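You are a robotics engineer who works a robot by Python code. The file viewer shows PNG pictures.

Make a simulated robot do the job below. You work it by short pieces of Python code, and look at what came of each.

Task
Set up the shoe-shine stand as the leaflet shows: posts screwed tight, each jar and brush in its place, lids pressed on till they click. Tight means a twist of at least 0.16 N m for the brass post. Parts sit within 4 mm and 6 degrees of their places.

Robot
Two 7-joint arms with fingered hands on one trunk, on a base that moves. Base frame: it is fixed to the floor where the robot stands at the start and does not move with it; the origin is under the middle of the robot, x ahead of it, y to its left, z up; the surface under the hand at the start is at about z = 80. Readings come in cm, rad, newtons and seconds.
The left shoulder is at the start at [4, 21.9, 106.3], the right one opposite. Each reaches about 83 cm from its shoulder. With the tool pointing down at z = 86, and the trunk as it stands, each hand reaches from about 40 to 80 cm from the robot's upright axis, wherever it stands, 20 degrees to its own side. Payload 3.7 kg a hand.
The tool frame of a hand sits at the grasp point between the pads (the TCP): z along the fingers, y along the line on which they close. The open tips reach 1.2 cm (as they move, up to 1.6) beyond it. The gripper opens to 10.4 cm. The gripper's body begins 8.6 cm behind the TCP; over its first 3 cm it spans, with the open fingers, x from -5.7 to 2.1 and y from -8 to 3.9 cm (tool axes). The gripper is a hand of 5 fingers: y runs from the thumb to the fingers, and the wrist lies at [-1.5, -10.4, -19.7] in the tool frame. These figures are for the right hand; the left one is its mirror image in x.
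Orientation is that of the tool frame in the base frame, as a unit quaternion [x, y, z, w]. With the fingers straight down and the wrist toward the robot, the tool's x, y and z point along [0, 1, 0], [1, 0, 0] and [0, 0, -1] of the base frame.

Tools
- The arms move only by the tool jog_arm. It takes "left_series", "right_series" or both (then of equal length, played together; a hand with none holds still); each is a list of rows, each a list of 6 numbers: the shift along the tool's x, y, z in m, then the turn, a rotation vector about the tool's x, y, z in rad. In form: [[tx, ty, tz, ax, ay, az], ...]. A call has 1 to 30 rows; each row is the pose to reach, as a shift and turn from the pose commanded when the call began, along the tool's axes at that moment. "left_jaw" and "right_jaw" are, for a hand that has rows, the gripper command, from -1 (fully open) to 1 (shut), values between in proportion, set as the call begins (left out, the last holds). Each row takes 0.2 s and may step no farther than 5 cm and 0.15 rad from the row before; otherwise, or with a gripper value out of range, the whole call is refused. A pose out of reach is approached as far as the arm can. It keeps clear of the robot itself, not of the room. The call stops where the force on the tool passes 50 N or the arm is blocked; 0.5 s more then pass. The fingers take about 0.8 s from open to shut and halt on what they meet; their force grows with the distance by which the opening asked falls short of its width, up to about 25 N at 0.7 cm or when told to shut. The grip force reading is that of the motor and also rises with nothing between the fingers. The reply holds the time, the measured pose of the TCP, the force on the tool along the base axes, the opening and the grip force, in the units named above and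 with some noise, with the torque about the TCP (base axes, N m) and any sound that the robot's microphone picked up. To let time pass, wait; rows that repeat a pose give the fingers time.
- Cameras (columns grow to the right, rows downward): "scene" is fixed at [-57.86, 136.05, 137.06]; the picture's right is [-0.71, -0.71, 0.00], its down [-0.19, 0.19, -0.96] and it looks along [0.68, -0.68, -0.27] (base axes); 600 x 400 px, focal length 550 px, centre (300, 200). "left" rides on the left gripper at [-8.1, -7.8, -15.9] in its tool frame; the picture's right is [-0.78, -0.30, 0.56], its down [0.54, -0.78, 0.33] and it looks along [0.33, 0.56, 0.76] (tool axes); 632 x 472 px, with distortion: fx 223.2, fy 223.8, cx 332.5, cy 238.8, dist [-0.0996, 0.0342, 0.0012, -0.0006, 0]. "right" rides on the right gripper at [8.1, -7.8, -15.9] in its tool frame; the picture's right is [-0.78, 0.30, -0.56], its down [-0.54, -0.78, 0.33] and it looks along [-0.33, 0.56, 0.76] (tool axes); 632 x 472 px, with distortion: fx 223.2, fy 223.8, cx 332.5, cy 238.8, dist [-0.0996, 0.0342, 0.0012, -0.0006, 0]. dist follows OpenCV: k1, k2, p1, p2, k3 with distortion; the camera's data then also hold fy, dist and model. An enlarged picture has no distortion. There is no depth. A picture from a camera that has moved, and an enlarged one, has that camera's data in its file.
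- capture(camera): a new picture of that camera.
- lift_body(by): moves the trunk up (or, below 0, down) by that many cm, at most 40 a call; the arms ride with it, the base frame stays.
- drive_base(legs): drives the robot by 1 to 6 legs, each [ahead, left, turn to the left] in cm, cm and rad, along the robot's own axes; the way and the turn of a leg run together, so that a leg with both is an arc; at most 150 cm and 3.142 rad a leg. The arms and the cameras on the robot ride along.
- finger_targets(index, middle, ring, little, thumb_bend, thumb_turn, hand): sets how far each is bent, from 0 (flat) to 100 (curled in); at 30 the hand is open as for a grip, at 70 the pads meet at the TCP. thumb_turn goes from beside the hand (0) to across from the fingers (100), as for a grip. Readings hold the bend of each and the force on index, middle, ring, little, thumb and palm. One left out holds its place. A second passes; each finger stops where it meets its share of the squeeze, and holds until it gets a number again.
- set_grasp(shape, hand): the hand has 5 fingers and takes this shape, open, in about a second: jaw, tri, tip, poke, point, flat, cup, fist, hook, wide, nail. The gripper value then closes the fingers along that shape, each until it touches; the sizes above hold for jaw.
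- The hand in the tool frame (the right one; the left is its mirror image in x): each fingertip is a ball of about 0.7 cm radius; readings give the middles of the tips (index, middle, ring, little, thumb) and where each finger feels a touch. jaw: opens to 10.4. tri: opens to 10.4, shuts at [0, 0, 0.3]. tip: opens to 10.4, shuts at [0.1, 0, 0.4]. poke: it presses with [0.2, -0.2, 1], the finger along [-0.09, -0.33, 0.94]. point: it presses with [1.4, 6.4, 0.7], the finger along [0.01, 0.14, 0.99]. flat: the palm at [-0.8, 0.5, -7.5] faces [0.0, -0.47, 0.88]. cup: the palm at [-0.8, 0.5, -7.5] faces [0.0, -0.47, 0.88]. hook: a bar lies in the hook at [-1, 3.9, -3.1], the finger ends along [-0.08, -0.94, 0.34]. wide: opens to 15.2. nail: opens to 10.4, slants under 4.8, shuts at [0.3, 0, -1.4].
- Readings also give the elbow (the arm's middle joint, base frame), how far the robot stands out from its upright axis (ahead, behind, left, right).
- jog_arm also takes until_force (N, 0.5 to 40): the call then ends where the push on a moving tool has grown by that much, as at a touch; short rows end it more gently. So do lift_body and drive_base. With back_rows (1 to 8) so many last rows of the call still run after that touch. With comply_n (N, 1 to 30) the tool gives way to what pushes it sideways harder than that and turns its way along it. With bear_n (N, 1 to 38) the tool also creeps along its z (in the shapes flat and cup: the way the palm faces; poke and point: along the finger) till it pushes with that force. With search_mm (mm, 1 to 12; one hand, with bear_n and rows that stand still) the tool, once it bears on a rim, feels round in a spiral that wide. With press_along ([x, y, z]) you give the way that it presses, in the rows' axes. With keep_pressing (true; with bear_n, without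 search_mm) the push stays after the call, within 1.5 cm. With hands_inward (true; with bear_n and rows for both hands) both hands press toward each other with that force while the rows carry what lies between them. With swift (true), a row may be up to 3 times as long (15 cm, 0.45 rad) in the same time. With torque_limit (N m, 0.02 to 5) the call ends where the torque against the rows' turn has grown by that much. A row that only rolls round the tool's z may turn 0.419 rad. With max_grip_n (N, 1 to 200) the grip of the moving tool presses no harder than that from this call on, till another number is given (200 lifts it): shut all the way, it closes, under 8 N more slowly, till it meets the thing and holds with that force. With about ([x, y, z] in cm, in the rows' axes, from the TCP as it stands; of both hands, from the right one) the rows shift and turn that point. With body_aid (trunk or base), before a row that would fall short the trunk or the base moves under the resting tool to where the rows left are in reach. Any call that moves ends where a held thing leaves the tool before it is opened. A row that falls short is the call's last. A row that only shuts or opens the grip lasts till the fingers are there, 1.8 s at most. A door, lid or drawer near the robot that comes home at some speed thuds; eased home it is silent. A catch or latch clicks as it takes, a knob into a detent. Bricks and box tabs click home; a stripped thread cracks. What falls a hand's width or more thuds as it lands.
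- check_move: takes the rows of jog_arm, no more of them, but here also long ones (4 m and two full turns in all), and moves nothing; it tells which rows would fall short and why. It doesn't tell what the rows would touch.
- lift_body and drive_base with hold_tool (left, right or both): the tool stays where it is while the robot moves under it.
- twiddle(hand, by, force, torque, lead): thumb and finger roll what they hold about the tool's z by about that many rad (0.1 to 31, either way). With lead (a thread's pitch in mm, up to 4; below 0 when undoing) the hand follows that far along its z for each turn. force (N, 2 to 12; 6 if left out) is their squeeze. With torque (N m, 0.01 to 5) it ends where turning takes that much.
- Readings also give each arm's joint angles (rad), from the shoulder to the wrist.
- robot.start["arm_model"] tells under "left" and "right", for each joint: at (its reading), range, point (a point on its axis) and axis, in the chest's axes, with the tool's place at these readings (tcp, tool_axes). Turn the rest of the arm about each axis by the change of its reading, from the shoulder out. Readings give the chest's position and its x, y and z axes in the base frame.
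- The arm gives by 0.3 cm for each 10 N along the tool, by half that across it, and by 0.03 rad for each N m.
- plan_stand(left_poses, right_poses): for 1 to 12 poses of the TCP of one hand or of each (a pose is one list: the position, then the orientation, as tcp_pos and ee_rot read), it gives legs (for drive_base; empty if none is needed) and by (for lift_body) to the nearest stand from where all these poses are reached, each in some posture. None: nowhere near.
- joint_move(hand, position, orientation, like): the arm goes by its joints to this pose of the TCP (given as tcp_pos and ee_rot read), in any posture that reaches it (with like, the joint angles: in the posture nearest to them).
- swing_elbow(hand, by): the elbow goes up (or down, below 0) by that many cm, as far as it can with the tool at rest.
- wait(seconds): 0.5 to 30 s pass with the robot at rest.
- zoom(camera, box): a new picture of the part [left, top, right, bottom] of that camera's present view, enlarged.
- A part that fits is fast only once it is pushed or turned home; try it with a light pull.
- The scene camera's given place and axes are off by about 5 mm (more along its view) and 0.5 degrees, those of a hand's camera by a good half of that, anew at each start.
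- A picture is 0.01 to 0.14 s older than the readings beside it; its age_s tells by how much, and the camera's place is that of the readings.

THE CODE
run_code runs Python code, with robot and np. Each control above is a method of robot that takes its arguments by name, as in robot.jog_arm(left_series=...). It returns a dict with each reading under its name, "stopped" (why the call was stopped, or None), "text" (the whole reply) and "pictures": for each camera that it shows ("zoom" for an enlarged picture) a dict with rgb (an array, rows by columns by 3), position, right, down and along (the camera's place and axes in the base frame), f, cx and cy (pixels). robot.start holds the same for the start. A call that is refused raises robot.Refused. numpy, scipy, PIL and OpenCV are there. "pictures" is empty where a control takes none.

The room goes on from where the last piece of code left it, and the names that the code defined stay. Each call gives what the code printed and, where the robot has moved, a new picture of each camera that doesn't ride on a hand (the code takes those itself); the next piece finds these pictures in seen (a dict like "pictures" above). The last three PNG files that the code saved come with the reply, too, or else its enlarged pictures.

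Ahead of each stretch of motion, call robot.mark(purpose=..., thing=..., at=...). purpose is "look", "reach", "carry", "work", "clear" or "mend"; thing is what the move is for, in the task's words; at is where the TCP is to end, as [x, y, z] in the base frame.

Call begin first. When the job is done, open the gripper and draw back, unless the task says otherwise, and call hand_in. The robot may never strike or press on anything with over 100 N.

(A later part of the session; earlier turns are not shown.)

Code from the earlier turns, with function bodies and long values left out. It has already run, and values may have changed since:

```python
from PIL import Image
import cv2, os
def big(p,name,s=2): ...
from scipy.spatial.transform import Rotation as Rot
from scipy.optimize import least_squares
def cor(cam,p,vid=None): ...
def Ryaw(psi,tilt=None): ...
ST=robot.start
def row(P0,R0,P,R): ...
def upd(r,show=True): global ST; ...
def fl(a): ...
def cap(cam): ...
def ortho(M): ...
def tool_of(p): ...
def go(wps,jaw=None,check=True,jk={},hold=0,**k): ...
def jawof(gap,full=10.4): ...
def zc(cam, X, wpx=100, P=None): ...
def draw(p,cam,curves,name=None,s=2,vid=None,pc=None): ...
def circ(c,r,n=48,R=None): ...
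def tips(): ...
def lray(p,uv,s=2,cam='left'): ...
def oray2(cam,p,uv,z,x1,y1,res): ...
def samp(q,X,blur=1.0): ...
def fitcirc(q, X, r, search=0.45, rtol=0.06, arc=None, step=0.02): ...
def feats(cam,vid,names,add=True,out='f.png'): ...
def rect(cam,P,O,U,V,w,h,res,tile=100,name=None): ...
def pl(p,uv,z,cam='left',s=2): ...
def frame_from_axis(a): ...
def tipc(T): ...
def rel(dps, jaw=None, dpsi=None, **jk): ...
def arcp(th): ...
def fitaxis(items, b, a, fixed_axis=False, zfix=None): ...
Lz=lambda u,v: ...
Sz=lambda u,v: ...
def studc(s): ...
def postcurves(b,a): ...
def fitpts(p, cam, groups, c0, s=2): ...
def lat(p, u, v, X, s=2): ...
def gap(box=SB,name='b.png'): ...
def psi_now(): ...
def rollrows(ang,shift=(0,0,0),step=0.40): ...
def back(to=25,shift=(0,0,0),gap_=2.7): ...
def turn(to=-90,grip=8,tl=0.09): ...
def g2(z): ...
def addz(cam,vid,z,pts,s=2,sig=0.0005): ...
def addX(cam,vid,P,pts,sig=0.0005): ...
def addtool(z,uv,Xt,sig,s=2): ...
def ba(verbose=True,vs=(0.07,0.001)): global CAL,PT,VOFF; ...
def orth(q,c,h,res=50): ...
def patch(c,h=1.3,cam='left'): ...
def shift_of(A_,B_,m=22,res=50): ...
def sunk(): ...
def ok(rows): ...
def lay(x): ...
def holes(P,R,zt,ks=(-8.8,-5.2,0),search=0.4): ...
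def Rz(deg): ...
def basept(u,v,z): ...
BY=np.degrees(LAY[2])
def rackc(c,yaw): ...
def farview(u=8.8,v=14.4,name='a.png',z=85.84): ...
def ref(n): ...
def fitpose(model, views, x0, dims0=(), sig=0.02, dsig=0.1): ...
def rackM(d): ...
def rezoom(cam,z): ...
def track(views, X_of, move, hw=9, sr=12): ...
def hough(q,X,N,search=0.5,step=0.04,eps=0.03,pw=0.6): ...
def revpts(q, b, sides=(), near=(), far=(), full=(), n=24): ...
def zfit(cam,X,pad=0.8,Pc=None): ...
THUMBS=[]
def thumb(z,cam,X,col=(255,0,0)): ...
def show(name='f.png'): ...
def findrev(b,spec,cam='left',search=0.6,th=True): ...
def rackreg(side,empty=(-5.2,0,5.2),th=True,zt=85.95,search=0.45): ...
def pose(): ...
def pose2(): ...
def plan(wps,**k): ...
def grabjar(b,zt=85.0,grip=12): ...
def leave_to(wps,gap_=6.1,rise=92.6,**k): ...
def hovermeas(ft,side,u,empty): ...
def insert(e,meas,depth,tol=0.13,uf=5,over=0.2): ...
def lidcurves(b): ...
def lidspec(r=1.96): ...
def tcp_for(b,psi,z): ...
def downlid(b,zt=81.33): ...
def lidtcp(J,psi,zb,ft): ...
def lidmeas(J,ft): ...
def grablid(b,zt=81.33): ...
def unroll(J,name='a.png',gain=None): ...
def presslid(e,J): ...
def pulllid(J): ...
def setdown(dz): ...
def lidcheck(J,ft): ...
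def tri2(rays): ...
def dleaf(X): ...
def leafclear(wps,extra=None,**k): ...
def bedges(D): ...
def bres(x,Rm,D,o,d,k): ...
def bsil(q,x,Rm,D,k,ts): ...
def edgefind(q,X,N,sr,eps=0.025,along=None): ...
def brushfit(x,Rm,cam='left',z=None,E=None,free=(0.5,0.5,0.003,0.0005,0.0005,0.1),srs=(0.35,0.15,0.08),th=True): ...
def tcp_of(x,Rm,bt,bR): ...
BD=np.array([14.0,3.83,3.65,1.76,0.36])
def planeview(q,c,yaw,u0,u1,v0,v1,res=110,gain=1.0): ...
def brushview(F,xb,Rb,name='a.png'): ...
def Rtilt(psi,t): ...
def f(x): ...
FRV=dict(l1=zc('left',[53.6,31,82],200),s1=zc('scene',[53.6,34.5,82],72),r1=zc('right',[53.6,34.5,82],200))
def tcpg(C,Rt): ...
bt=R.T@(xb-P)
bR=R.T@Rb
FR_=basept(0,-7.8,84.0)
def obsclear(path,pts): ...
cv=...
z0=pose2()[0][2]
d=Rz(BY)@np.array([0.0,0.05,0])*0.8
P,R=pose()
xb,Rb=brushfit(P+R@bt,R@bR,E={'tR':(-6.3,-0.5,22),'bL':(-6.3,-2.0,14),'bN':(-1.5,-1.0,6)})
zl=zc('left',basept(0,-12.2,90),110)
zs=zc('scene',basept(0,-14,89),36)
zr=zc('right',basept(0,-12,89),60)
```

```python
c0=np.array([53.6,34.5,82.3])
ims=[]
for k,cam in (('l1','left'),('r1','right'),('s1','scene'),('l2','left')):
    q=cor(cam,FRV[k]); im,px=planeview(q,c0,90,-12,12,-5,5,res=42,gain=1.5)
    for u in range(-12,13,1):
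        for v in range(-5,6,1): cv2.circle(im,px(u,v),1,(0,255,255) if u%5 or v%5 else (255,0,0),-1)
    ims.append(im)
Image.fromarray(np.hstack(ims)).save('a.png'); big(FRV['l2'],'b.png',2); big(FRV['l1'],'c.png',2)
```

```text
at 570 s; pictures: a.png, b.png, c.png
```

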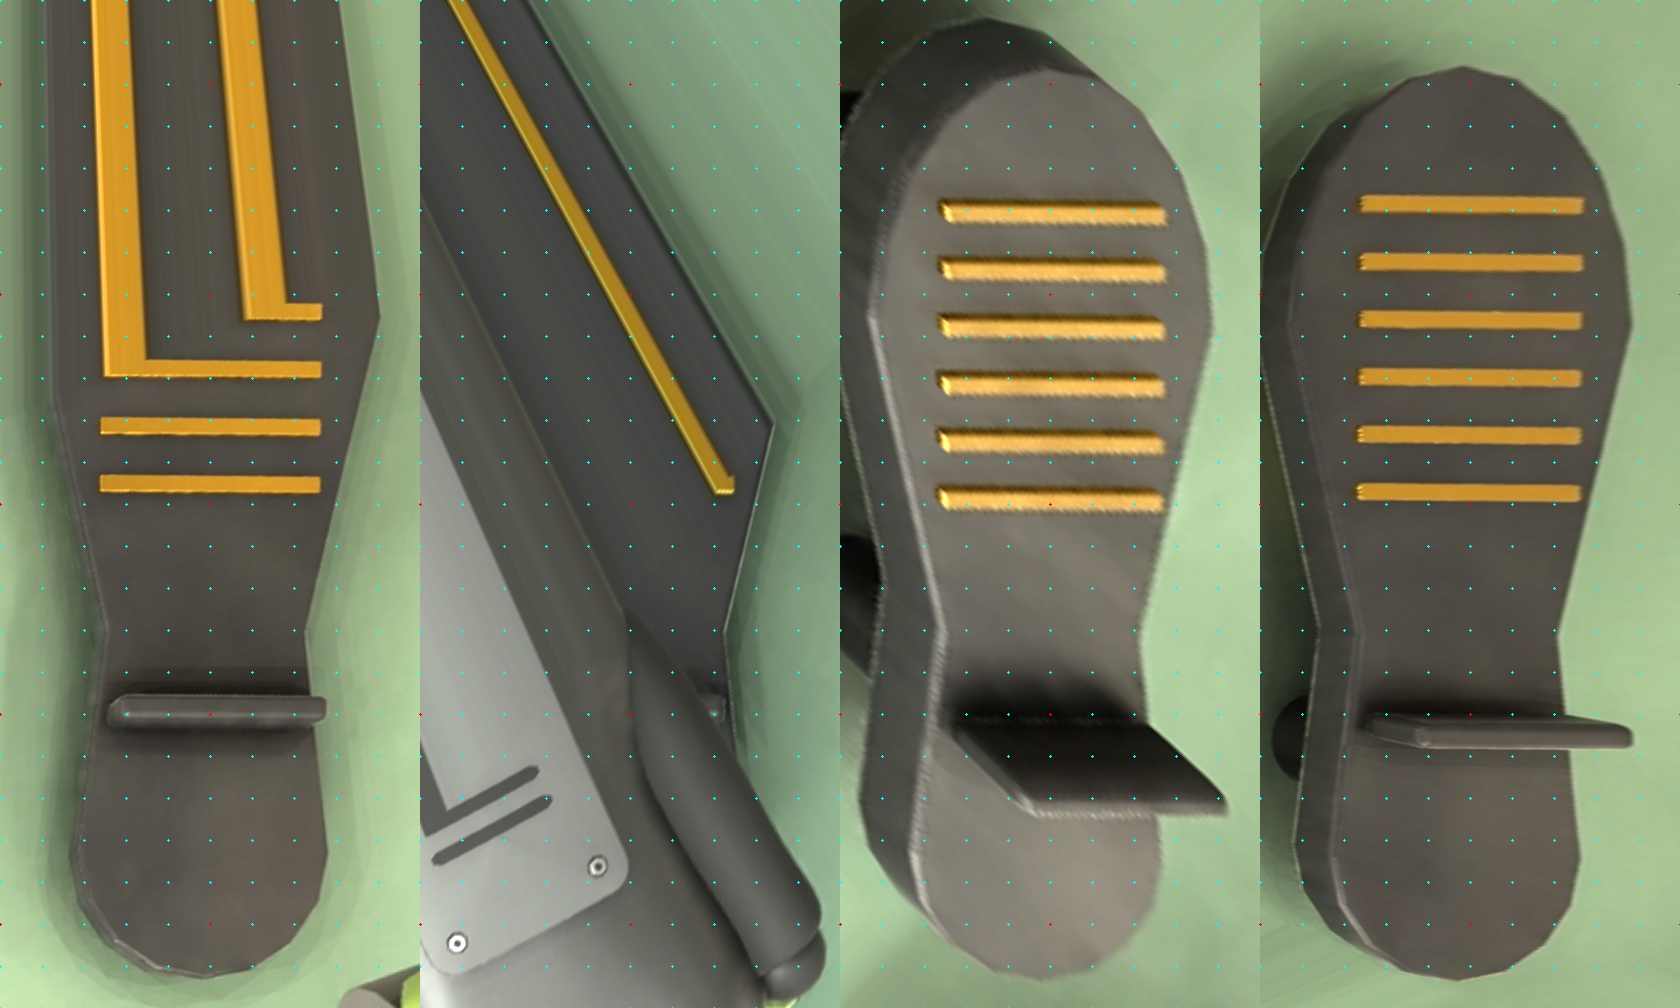

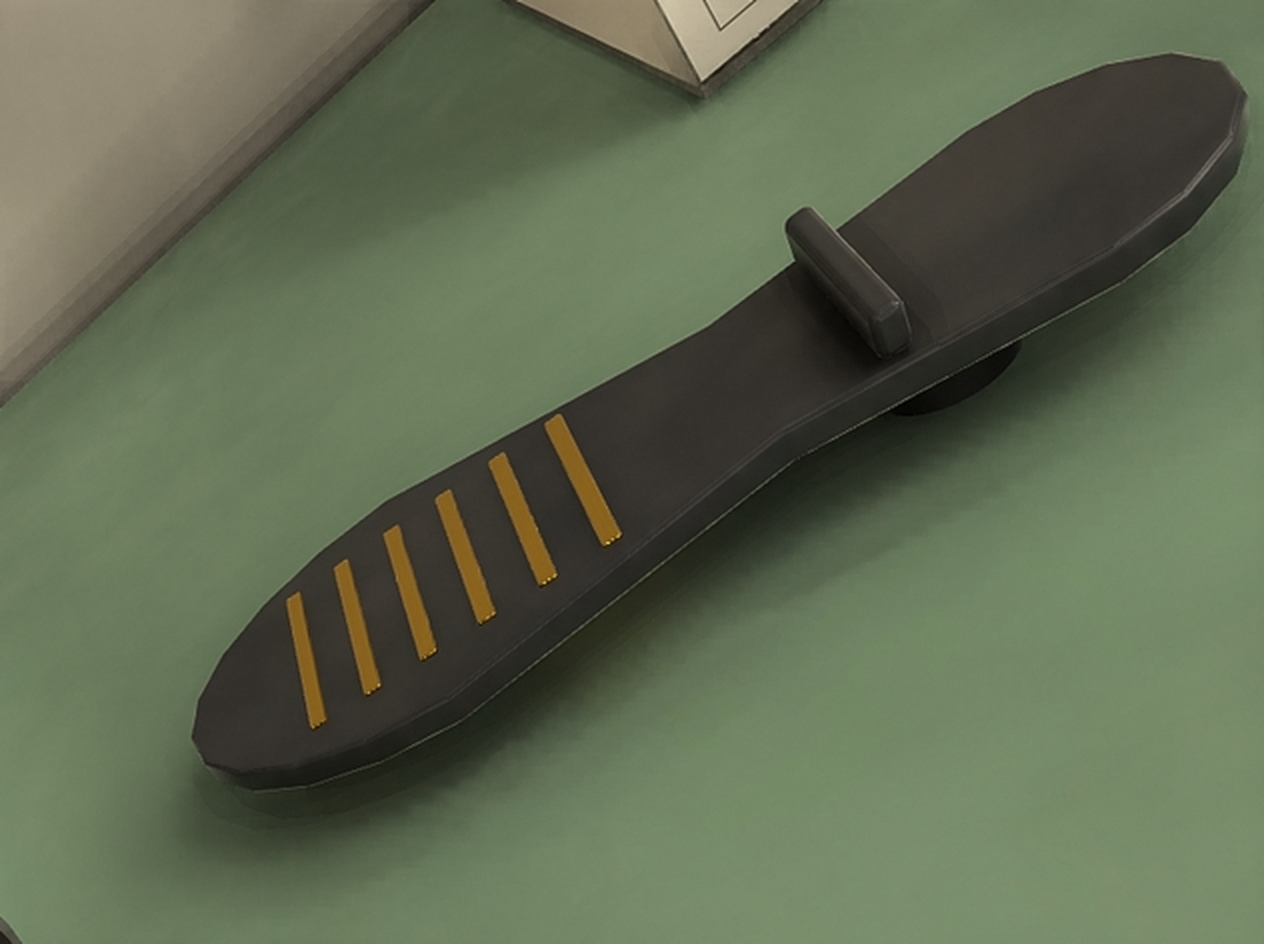

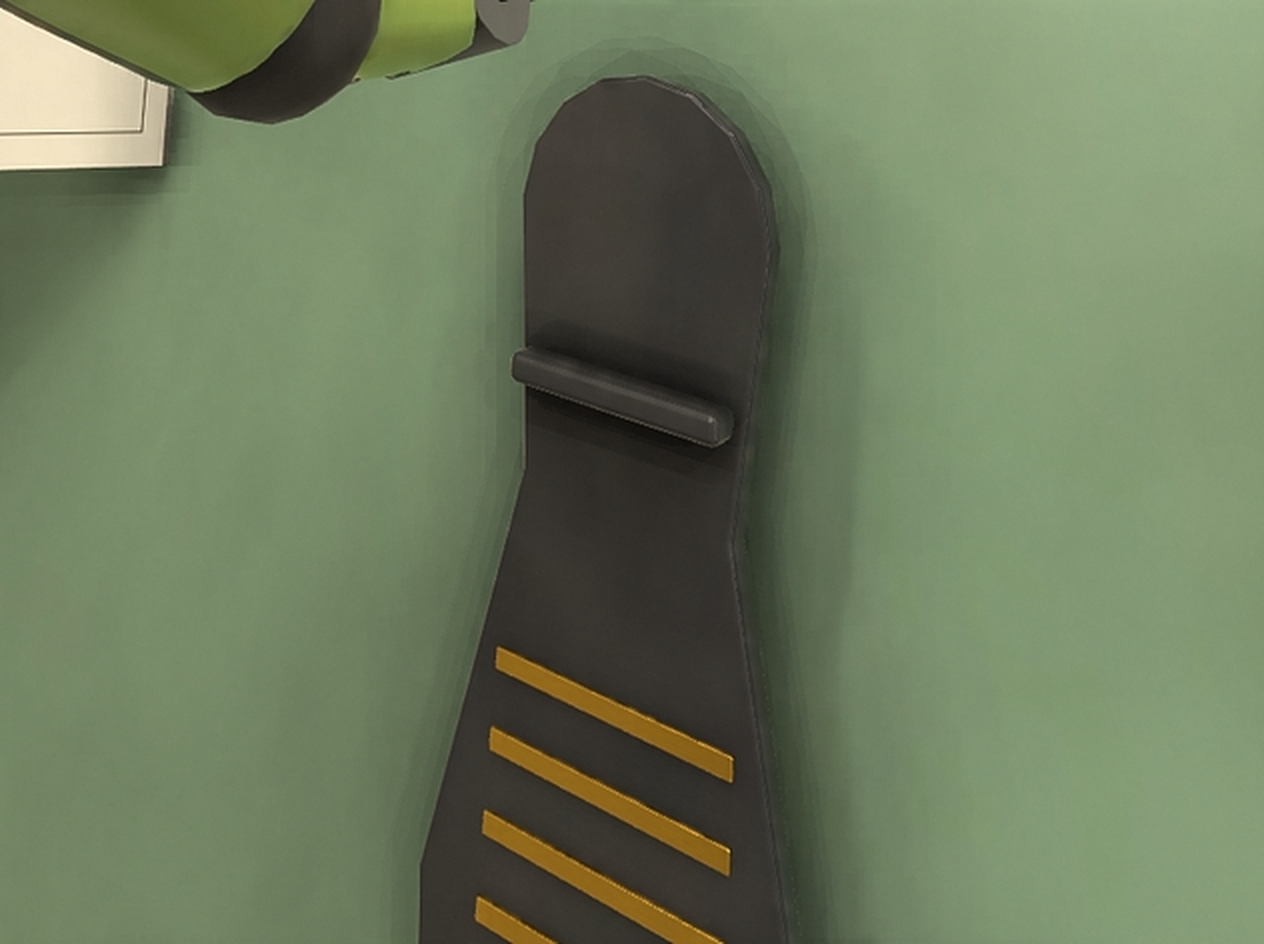

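```python
def unpx(k,cam,x,y,x0): return cor(cam,FRV[k])['position'],(lambda d:d/np.linalg.norm(d))(c0+Rz(90)@np.array([12-y/42,5-(x-x0)/42,0])-cor(cam,FRV[k])['position'])
VW={'l2':('left',{'wR':unpx('l2','left',1559,632,1260),'wL':unpx('l2','left',1359,632,1260),'tR':unpx('l2','left',1632,325,1260),'tL':unpx('l2','left',1292,322,1260),'hR':unpx('l2','left',1580,858,1260),'hL':unpx('l2','left',1335,858,1260),'toe':unpx('l2','left',1464,67,1260),'heel':unpx('l2','left',1456,980,1260)},
        {'wLb':(793,461),'tLb':(463,718),'hLb':(1121,284),'s0R':(554,417),'s0L':(613,538),'s5R':(293,595),'s5L':(319,722)},{0:[(893,410),(920,415),(970,398),(1005,372),(1020,348)]}),
    'l3':('left',{},{'wR':(718,305),'wL':(790,408),'wLb':(802,442),'tR':(384,510),'tL':(437,703),'tLb':(448,732),'hR':(992,88),'hL':(1137,193),'hLb':(1147,236),'toe':(177,761),'s0R':(551,413),'s0L':(606,532),'s5R':(283,611),'s5L':(302,738)},{0:[(903,393),(920,400),(980,380),(1030,342)]}),
    's1':('scene',{},{'wR':(655,312),'wL':(826,376),'wLb':(828,418),'tR':(277,386),'tL':(577,508),'tLb':(578,548),'toe':(104,515),'s0R':(497,348),'s0L':(694,421),'s5R':(196,442),'s5L':(392,520)},{0:[(812,437),(845,447),(880,449),(920,444),(942,433)],1:[(346,598),(380,606),(410,608),(445,604),(472,595)]})}
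def frm(D):
    zt,zb,uw,ww,ut,wt,uh,wh,utoe,uheel,s0,s5,sw,zs_,rs=D; M={'toe':[utoe,0,zt],'heel':[uheel,0,zt]}
    for n,u,w in (('w',uw,ww),('t',ut,wt),('h',uh,wh)): M[n+'R']=[u,-w,zt];M[n+'L']=[u,w,zt];M[n+'Lb']=[u,w,zb]
    for n,u in (('s0',s0),('s5',s5)): M[n+'R']=[u,-sw,zs_];M[n+'L']=[u,sw,zs_]
    return M
def f(x):
    Rm=Rz(x[2]); c=np.r_[x[:2],80]; D=x[3:18]; M=frm(D); out=[]
    for i,(k,(cam,rs_,pts,sk)) in enumerate(VW.items()):
        off=x[18+3*i:21+3*i]
        for n,(o,d) in list(rs_.items())+[(n,lray(FRV[k],uv,cam=cam)) for n,uv in pts.items()]: out+=list(np.cross(c+Rm@M[n]-o-off,d)/0.04)
        for j,l in sk.items():
            for uv in l:
                o,d=lray(FRV[k],uv,cam=cam); o=o+off; X=o+d*(80-o[2])/d[2]; out.append((np.linalg.norm(X-c-Rm@[-5.5+11*j,0,0])-D[-1])/(0.04 if cam=='left' else 0.08))
        out+=list(off/(0.12 if cam=='left' else 0.08))
    return np.array(out)
o=least_squares(f,np.r_[53.6,34.3,89.6,2.2,1.5,-3,2.4,4.3,4.05,-8.4,2.9,10.4,-11.3,0.3,7.1,2.6,2.3,1.3,np.zeros(9)],loss='soft_l1')
print(o.x[:3]); print(dict(zip('zt zb uw ww ut wt uh wh utoe uheel s0 s5 sw zs rs'.split(),np.round(o.x[3:18],2)))); print(o.x[18:],np.sqrt(np.mean(o.fun**2)))
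FD=o.x[3:18].copy(); FC=np.r_[o.x[:2],80]; FY=o.x[2]
zt,zb,uw,ww,ut,wt,uh,wh,utoe,uheel,s0,s5,sw,zs_,rs=FD
us=np.linspace(uheel,utoe,2000); wv=np.where(us<uh,wh*np.sqrt(np.clip(1-((us-uh)/(uh-uheel))**2,0,1)),np.where(us>ut,wt*np.sqrt(np.clip(1-((us-ut)/(utoe-ut))**2,0,1)),np.interp(us,[uh,uw,ut],[wh,ww,wt])))
A_=(2*wv).sum()*(us[1]-us[0]); uc=(us*wv).sum()/wv.sum(); print('area',A_,'centroid',uc,'with bar',(A_*(zt-zb)*uc+4.6*0.6*0.9*-4.9)/(A_*(zt-zb)+2.5+2*5))
```

```text
[53.32 33.63 89.29]
{'zt': np.float64(2.37), 'zb': np.float64(1.63), 'uw': np.float64(-2.18), 'ww': np.float64(2.32), 'ut': np.float64(5.18), 'wt': np.float64(4.01), 'uh': np.float64(-7.48), 'wh': np.float64(2.9), 'utoe': np.float64(11.34), 'uheel': np.float64(-10.37), 's0': np.float64(1.2), 's5': np.float64(7.99), 'sw': np.float64(2.58), 'zs': np.float64(2.5), 'rs': np.float64(1.26)}
[ 0.03  0.05  0.02 -0.01  0.01 -0.03 -0.01 -0.03  0.03] 1.5322541741217028
area 126.17072220493412 centroid 1.0857975094196735 with bar 0.8405681713965387
at 570 s; pictures: none, as the robot has not moved
```

```python
robot.mark(purpose='clear',thing='tan brush',at=[58.4,-12.5,96])
upd(robot.finger_targets(thumb_bend=46,hand='left')); print(ST['left_bend'],ST['left_fingertips'],ST.get('left_touch'))
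zs=zc('scene',FR_+[0,0,3.5],66); big(zs,'c.png',2)
```

```text
t 571.3 tcp [ 58.39 -13.83  87.1 ] psi -88.3 zax [  0.2 -11. ] F [-0.2, -1.3, 0.4] T [-0.02, 0.04, -0.01] gap 4.69 ff [0.6, 1.3, 0.1, 0.0, 0.0, 0.0] stop: None
[57.0, 58.0, 100.0, 100.0, 49.0, 100.0] [[-0.85, 2.36, 0.45], [0.93, 2.37, 0.26], [2.6, -0.55, -6.45], [3.65, -0.66, -7.0], [0.32, -3.81, 0.34]] [[-0.97, 1.75, 0.27], [0.96, 1.66, 0.22], None, None, None]
at 571 s; pictures: scene, c.png
```

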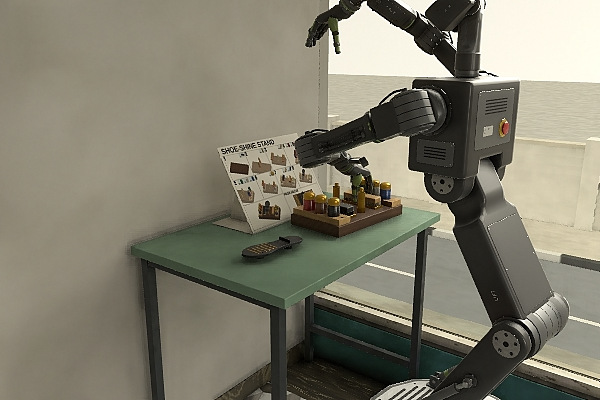

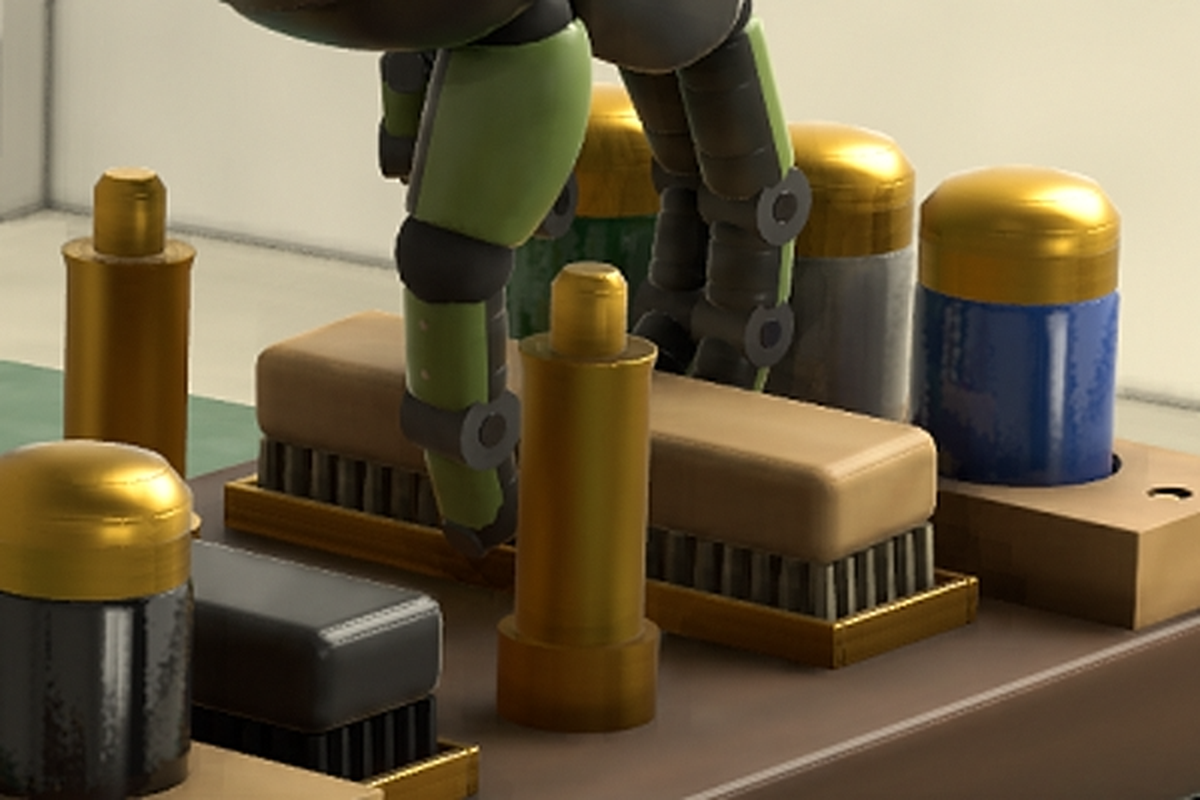

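```python
P0,R0=pose2(); jt=np.array([0,3.85,-3.2]); J0=P0+R0@jt
def rolled(a,up,side): R_=R0@Rot.from_euler('x',a,degrees=True).as_matrix(); return J0-R_@jt+[0,side,up],R_
path=[rolled(*a) for a in ((-2,0.1,0.0),(-3.2,0.7,0.05),(-3.2,2.0,0.3),(-2.5,4.2,0.7),(-1,6.6,1.2),(1,8.6,2.4),(3,9.6,4.8))]
upd(robot.jog_arm(left_series=ok([row(P0,R0,P_,R_) for P_,R_ in path])))
RF=Ryaw(FY-90); CG=FC+Rz(FY)@[0.7,0,1.95]; TF=tcpg(CG,RF); print(TF)
robot.mark(purpose='reach',thing='foot rest',at=fl(TF))
w=[(np.array([56.0,12.0,96.8]),-55,6.0),(TF+[0,-0.3,9.5],RF,4.0),(TF+[0,0,2.8],RF)]
go(w,jaw=jawof(8.3),vmax=4.0,acc=2.0); print(ST['left_shape'],ST['left_fingertips'])
zl=zc('left',FC+[0,-4,2],220); big(zl,'a.png',2); zs=zc('scene',basept(0,0,87),140); big(zs,'b.png',2)
```

```text
t 573.3 tcp [58.5  -8.78 96.95] psi -88.5 zax [-0.  -7.9] F [-0.5, 0.3, 0.1] T [-0.03, 0.0, 0.0] gap 4.68 ff [0.0, 0.0, 0.0, 0.0, 0.0, 0.0] stop: None
   >> left joints allow a turn about the tool's z of: [1.92, -3.491]
[53.48 34.33 82.3 ]
t 577.1 tcp [53.28 34.13 85.01] psi -0.8 zax [-0.2  0. ] F [-0.1, 0.3, 0.0] T [0.03, 0.01, 0.01] gap 8.21 ff [0.0, 0.0, 0.1, 0.1, 0.0, 0.1] stop: None
   >> left joints allow a turn about the tool's z of: [0.349, -2.269]
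tri [[-0.9, 4.77, 0.43], [0.87, 4.95, 0.41], [2.51, -0.67, -5.47], [3.67, -0.81, -6.2], [0.03, -5.02, 0.3]]
at 577 s; pictures: scene, a.png, b.png
```

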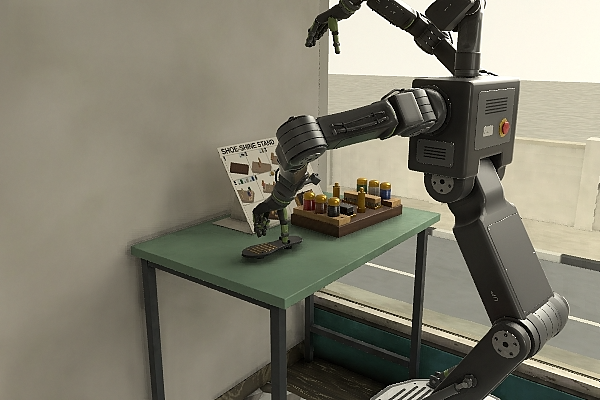

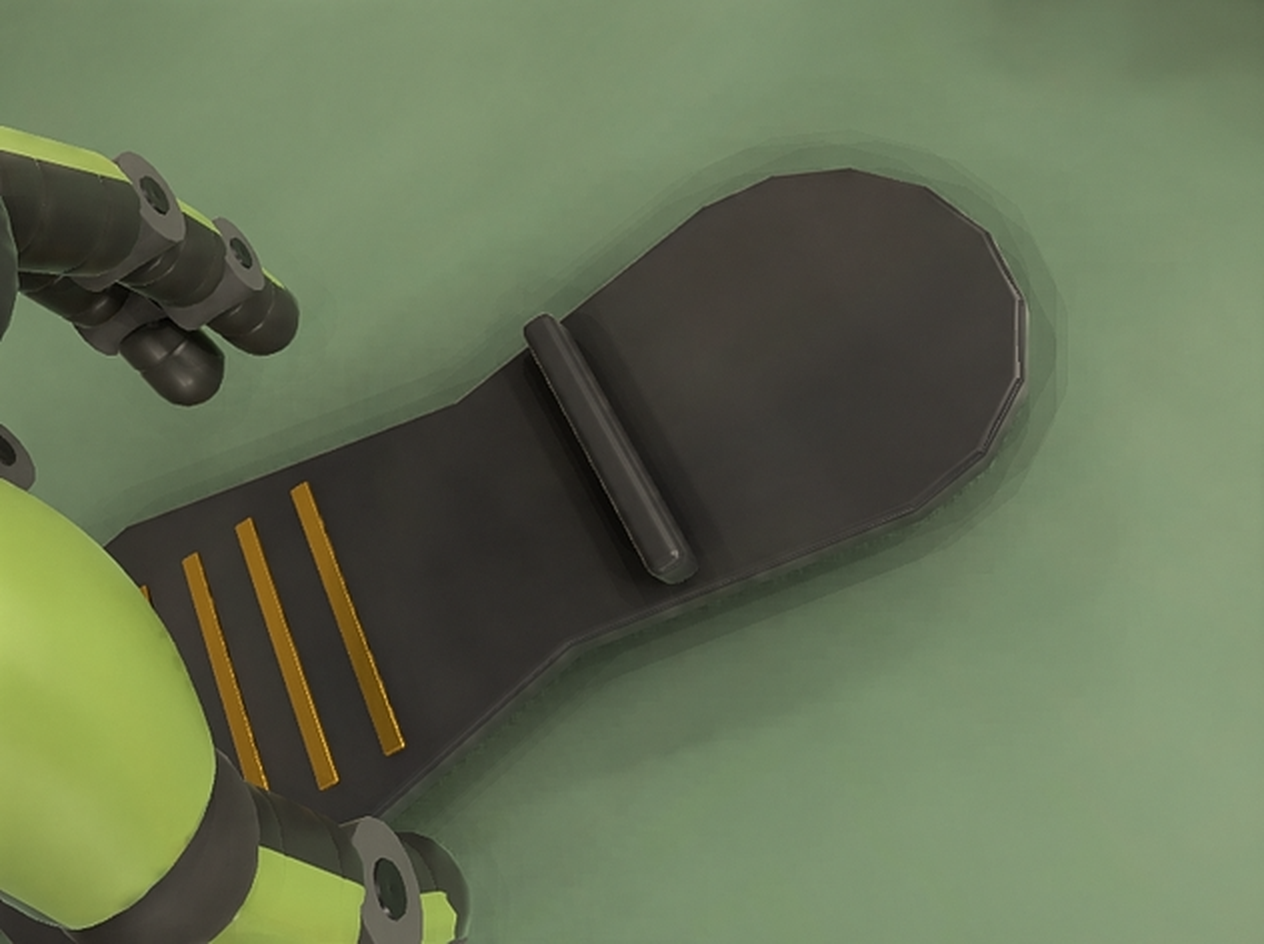

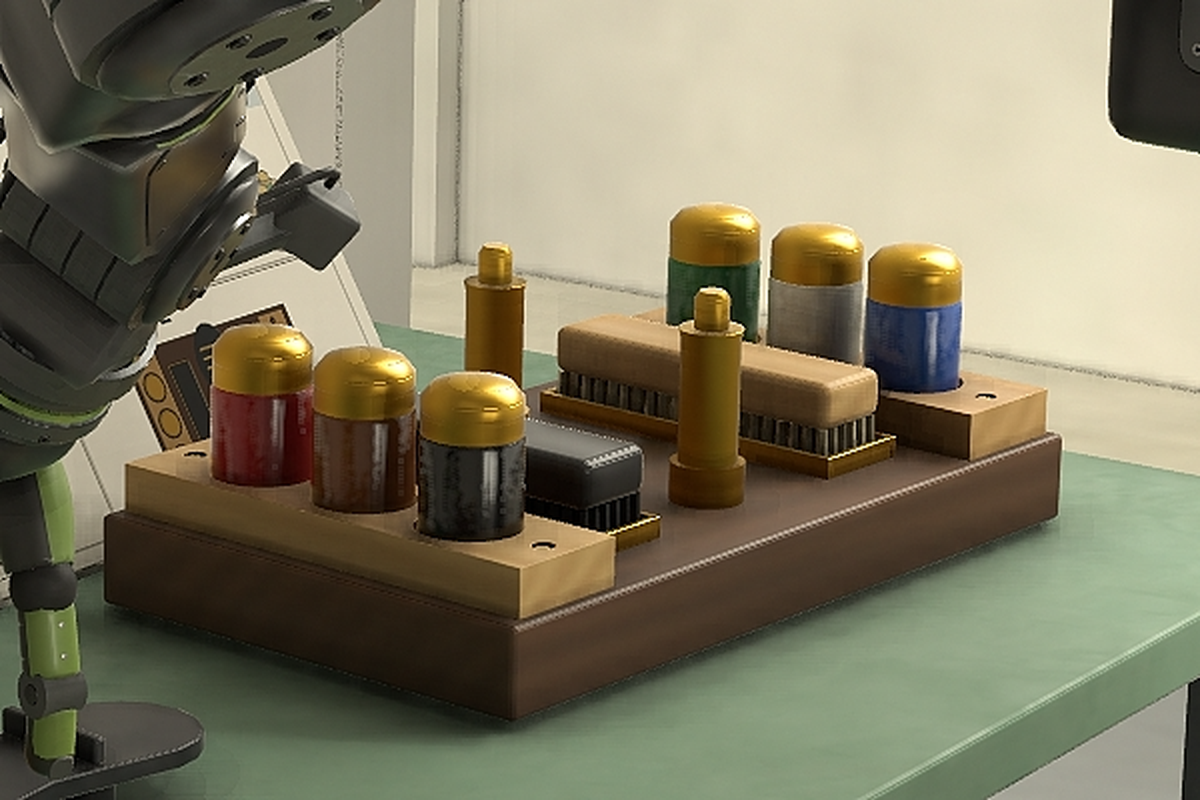

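```python
px={'wR':(457,403),'hR':(704,208),'h1R':(772,177),'h2R':(850,168),'h3R':(927,187),'heel':(988,231),'h3L':(1020,298),'h2L':(1019,377),'h1L':(982,450),'hL':(913,510),'wL':(569,645),'tR':(126,527)}
sp={'s0R':(298,486),'s0L':(395,749),'s1R':(243,522),'s1L':(328,783),'s2R':(190,557)}
W3={k:pl(zl,v,82.37) for k,v in px.items()}; W3.update({k:pl(zl,v,82.47) for k,v in sp.items()})
M=frm(FD); ks=[k for k in W3 if k in M]
o=least_squares(lambda x:np.concatenate([(np.r_[x[:2],80]+Rz(x[2])@M[k]-W3[k])[:2] for k in ks]),[53.3,33.6,89.3]); print(o.x,np.round(o.fun,2))
# yaw and centre line by symmetry
mid=np.array([(W3[a+'R']+W3[a+'L'])/2 for a in ('w','h','h1','h2','h3','s0','s1')]+[W3['heel']]); pf=np.polyfit(mid[:,1],mid[:,0],1); print('sym yaw',90-np.degrees(pf[0]),np.polyval(pf,o.x[1]),np.round(mid[:,0]-np.polyval(pf,mid[:,1]),2))
fc=np.array([np.polyval(pf,o.x[1]),o.x[1],80]); fy=90-np.degrees(pf[0])
for k in W3: print(k,np.round(Rz(fy).T@(W3[k]-fc),2),M.get(k))
print(pose()[0])
```

```text
[53.35 33.59 89.3 ] [-0.    0.04 -0.02 -0.03 -0.02  0.06  0.06 -0.02  0.05  0.02 -0.02 -0.07 -0.02 -0.01 -0.03  0.02]
sym yaw 89.2954387077218 53.35738231303404 [-0.03 -0.03  0.    0.01  0.01  0.01  0.02  0.01]
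wR [-2.22 -2.31  2.37] [np.float64(-2.1775224737898444), np.float64(-2.3155833485411716), np.float64(2.3675268709443724)]
hR [-7.44 -2.9   2.37] [np.float64(-7.479010462042804), np.float64(-2.8970605582084534), np.float64(2.3675268709443724)]
h1R [-8.56 -2.7   2.37] None
h2R [-9.54 -2.07  2.37] None
h3R [-10.19  -1.11   2.37] None
heel [-10.43  -0.01   2.37] [np.float64(-10.369943535937614), 0, np.float64(2.3675268709443724)]
h3L [-10.19   1.09   2.37] None
h2L [-9.55  2.05  2.37] None
h1L [-8.63  2.69  2.37] None
hL [-7.46  2.97  2.37] [np.float64(-7.479010462042804), np.float64(2.8970605582084534), np.float64(2.3675268709443724)]
wL [-2.19  2.37  2.37] [np.float64(-2.1775224737898444), np.float64(2.3155833485411716), np.float64(2.3675268709443724)]
tR [ 5.26 -4.02  2.37] [np.float64(5.181624938635399), np.float64(-4.0142120786631565), np.float64(2.3675268709443724)]
s0R [ 1.21 -2.58  2.47] [np.float64(1.2004294326616842), np.float64(-2.576271049148974), np.float64(2.4953706806941334)]
s0L [1.18 2.56 2.47] [np.float64(1.2004294326616842), np.float64(2.576271049148974), np.float64(2.4953706806941334)]
s1R [ 2.56 -2.57  2.47] None
s1L [2.56 2.53 2.47] None
s2R [ 3.92 -2.55  2.47] None
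[53.3  34.23 84.99]
at 577 s; pictures: none, as the robot has not moved
```

```python
FM={'wR':(-2.2,-2.33),'wL':(-2.2,2.33),'hR':(-7.45,-2.92),'hL':(-7.45,2.92),'h1R':(-8.59,-2.7),'h1L':(-8.59,2.7),'h2R':(-9.54,-2.06),'h2L':(-9.54,2.06),'h3R':(-10.19,-1.1),'h3L':(-10.19,1.1),'heel':(-10.42,0),'tR':(5.22,-4.02),'tL':(5.22,4.02),'toe':(11.34,0)}
FM={k:np.r_[v,2.37] for k,v in FM.items()}
for i in range(6): FM['s%dR'%i]=np.array([1.2+1.36*i,-2.57,2.47]); FM['s%dL'%i]=np.array([1.2+1.36*i,2.57,2.47])
FC=fc.copy(); FY=fy
P,R=pose(); z0=pose2()[0][2]; T=tcpg(FC+Rz(FY)@[0.7,0,1.95],R); d=np.r_[T[:2]-P[:2],0]*0.85; dz=T[2]-z0; print(d,dz)
rel([d*.7+[0,0,dz*.25],d+[0,0,dz*.6],d+[0,0,dz*.88],d+[0,0,dz]])
upd(robot.jog_arm(left_series=[[0]*6]*2,left_jaw=1.0,max_grip_n=20)); print(ST.get('left_touch'),ST['left_fingertips'])
zl=zc('left',FC+[0,-4,2.3],240); draw(zl,'left',[(FC+Rz(FY)@v,(255,0,0)) for v in FM.values()],'a.png'); zs=zc('scene',FC+[0,0,3],80); big(zs,'b.png',2)
```

```text
[0.18 0.05 0.  ] -2.6997385958061813
t 578.3 tcp [53.6  34.31 82.31] psi -0.8 zax [-0.2  0. ] F [-0.1, -0.8, 0.1] T [-0.01, 0.01, 0.01] gap 8.21 ff [0.0, 0.1, 0.1, 0.0, 0.0, 0.0] stop: None
   >> left joints allow a turn about the tool's z of: [0.349, -2.269]
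t 579.9 tcp [53.58 34.31 82.27] psi -0.8 zax [-0.2  0. ] F [-0.2, -0.4, -0.5] T [0.02, -0.02, -0.04] gap 5.58 ff [6.6, 6.2, 0.0, 0.0, 12.6, 0.0] stop: None
   >> left joints allow a turn about the tool's z of: [0.349, -2.269]
[[-0.82, 2.78, 0.35], [0.99, 3.16, 0.37], None, None, [0.09, -3.16, 0.31]] [[-0.93, 3.3, 0.45], [0.87, 3.75, 0.27], [2.51, -0.76, -5.7], [3.56, -0.86, -6.34], [0.04, -3.69, 0.29]]
at 580 s; pictures: scene, a.png, b.png
```

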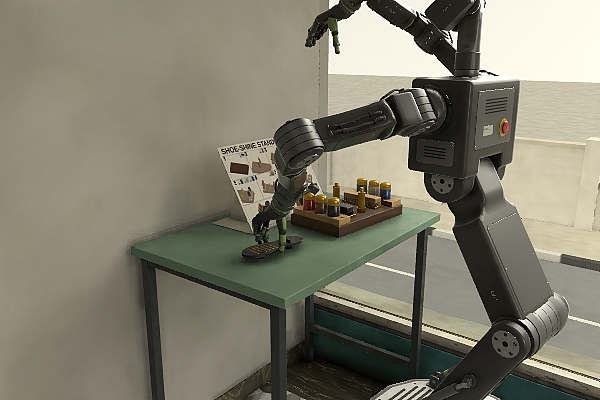

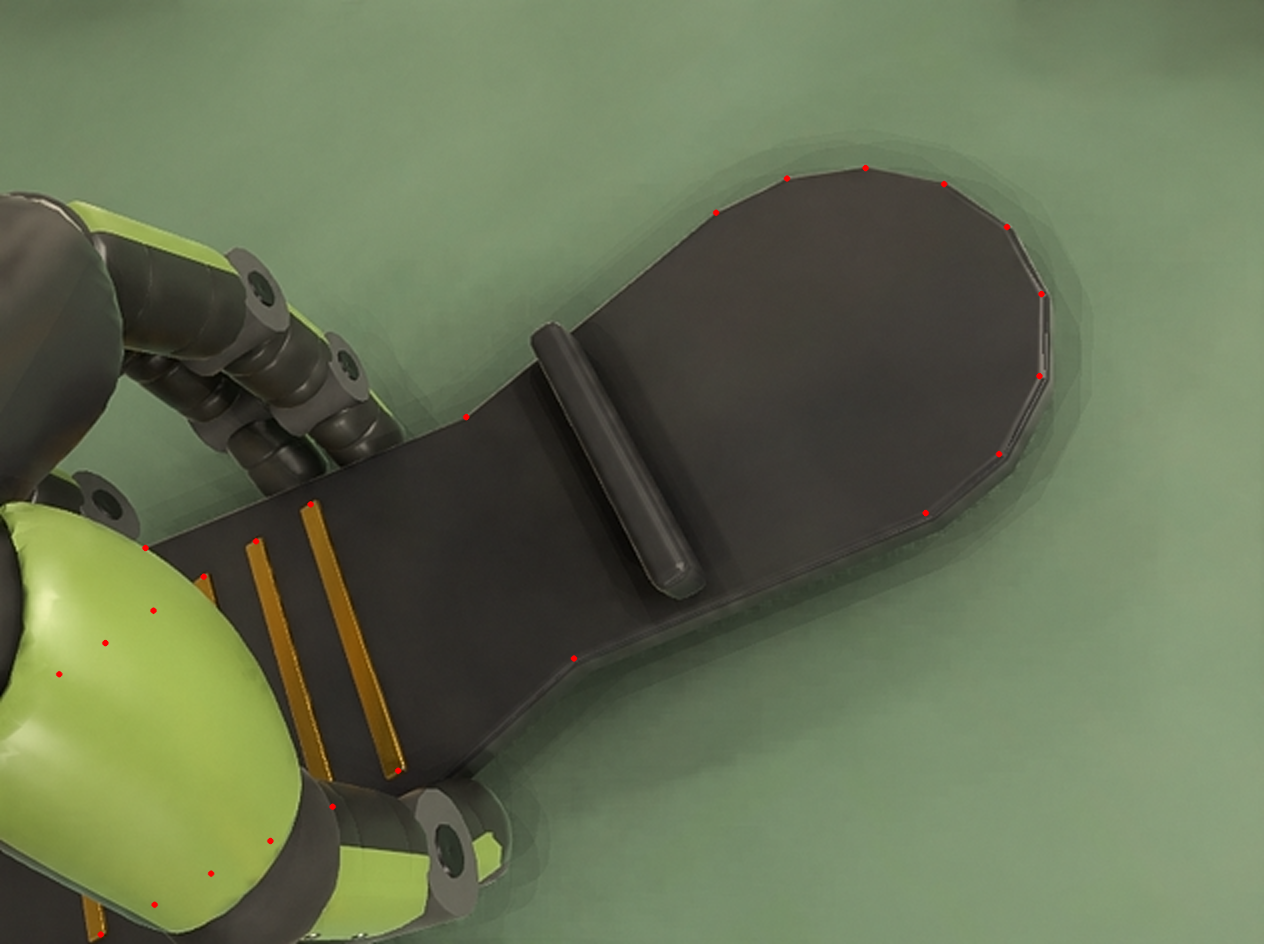

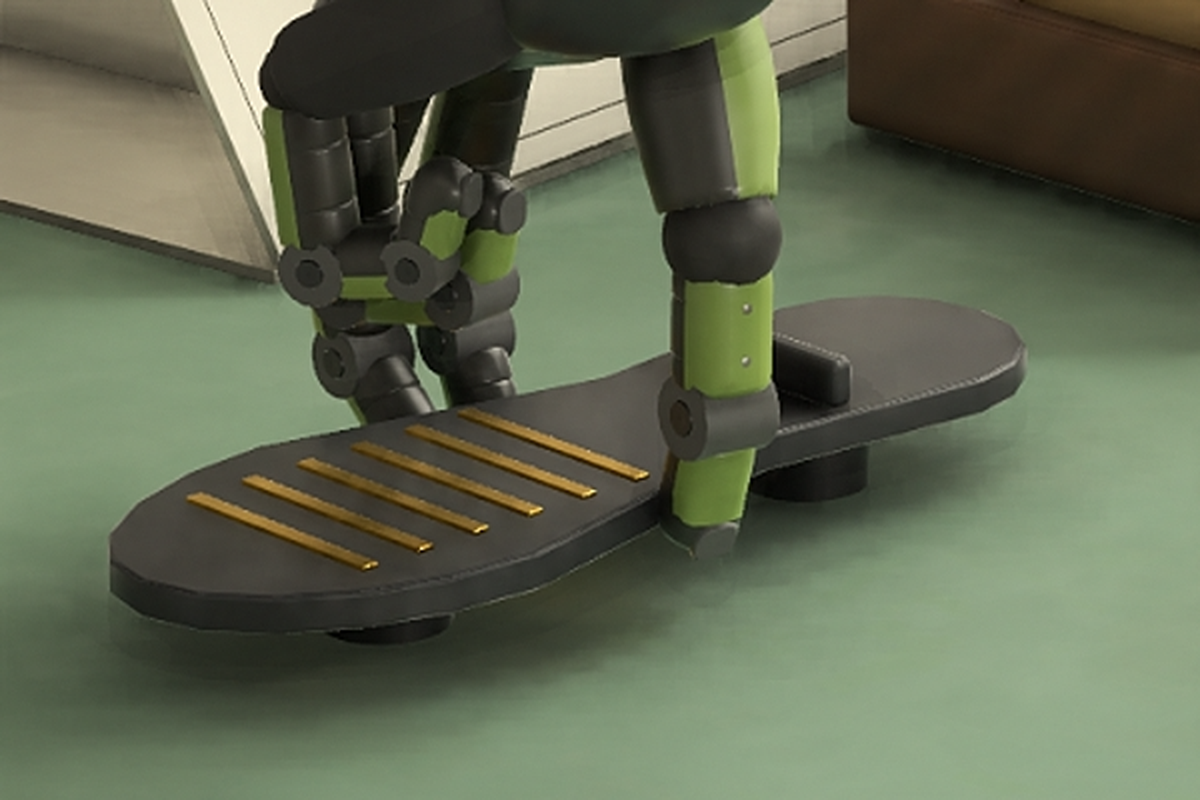

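```python
P,R=pose(); ft_=R.T@(FC-P); fR=R.T@Rz(FY); print(ft_)
FT=basept(0,0,91.0); T,RT=tcp_of(FT+[0,0,2.3],Rz(BY),ft_,fR); print(T,np.degrees(np.arctan2(RT[1,1],RT[0,1])),RT[:,2])
P,R=pose2()
w=[(P+[0,0,9.0],R,4.0),(np.array([55.5,24.0,98.0]),-28,5.0),(np.r_[T[:2],98.2],RT,2.0),(T,RT)]
fp=np.array([np.r_[v[:2],1.63] for v in FM.values()]+[[u,0,0] for u in (-6.8,-5.5,-4.2,4.2,5.5,6.8)]); fpt=ft_+fp@fR.T
rows,path=plan(w,vmax=3.8,acc=1.5); print(len(rows),obsclear(path[:-2],fpt)); assert obsclear(path[:-2],fpt)>1.2; assert leafclear(w,fpt[11:14],vmax=3.8,acc=1.5)>3
robot.mark(purpose='carry',thing='foot rest',at=fl(T-[0,0,2.3]))
go(w,vmax=3.8,acc=1.5); print(ST.get('left_touch'))
P,R=pose(); fc=P+R@ft_; fRm=R@fR; print(fc-FT)
zl=zc('left',fc+[-4,0,0],270); draw(zl,'left',[(fc+fRm@v,(255,0,0)) for v in FM.values()],'a.png'); zs=zc('scene',FT+[0,0,2],66); draw(zs,'scene',[(fc+fRm@v,(255,0,0)) for v in FM.values()]+[(circ(fc+fRm@[u,0,0],1.26,30),(0,255,255)) for u in (-5.5,5.5)],'b.png')
zr=zc('right',FT+[4,0,3],130); draw(zr,'right',[(fc+fRm@v,(255,0,0)) for v in FM.values()],'c.png');
```

```text
[-0.8  -0.1   2.34]
[59.33 -6.18 95.64] -88.76436650506268 [-0.  0. -1.]
16 3.5077503337697054
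leaflet clearance [14.1 14.5 17.6 30.7 34.  27.8 19.8 24.6 18.6 19.8 15.6 15.8 10.8] rows 16
t 583.6 tcp [59.55 -6.28 95.79] psi -88.3 zax [0. 0.] F [0.6, 0.3, -3.4] T [-0.02, -0.03, 0.01] gap 5.17 ff [9.1, 9.0, 0.0, 0.0, 18.1, 0.1] stop: None
   >> left joints allow a turn about the tool's z of: [1.571, -3.316]
[[-0.67, 2.78, 0.34], [0.88, 3.24, 0.46], None, None, [0.13, -3.21, 0.24]]
[0.25 0.04 2.64]
at 584 s; pictures: scene, a.png, b.png, c.png
```

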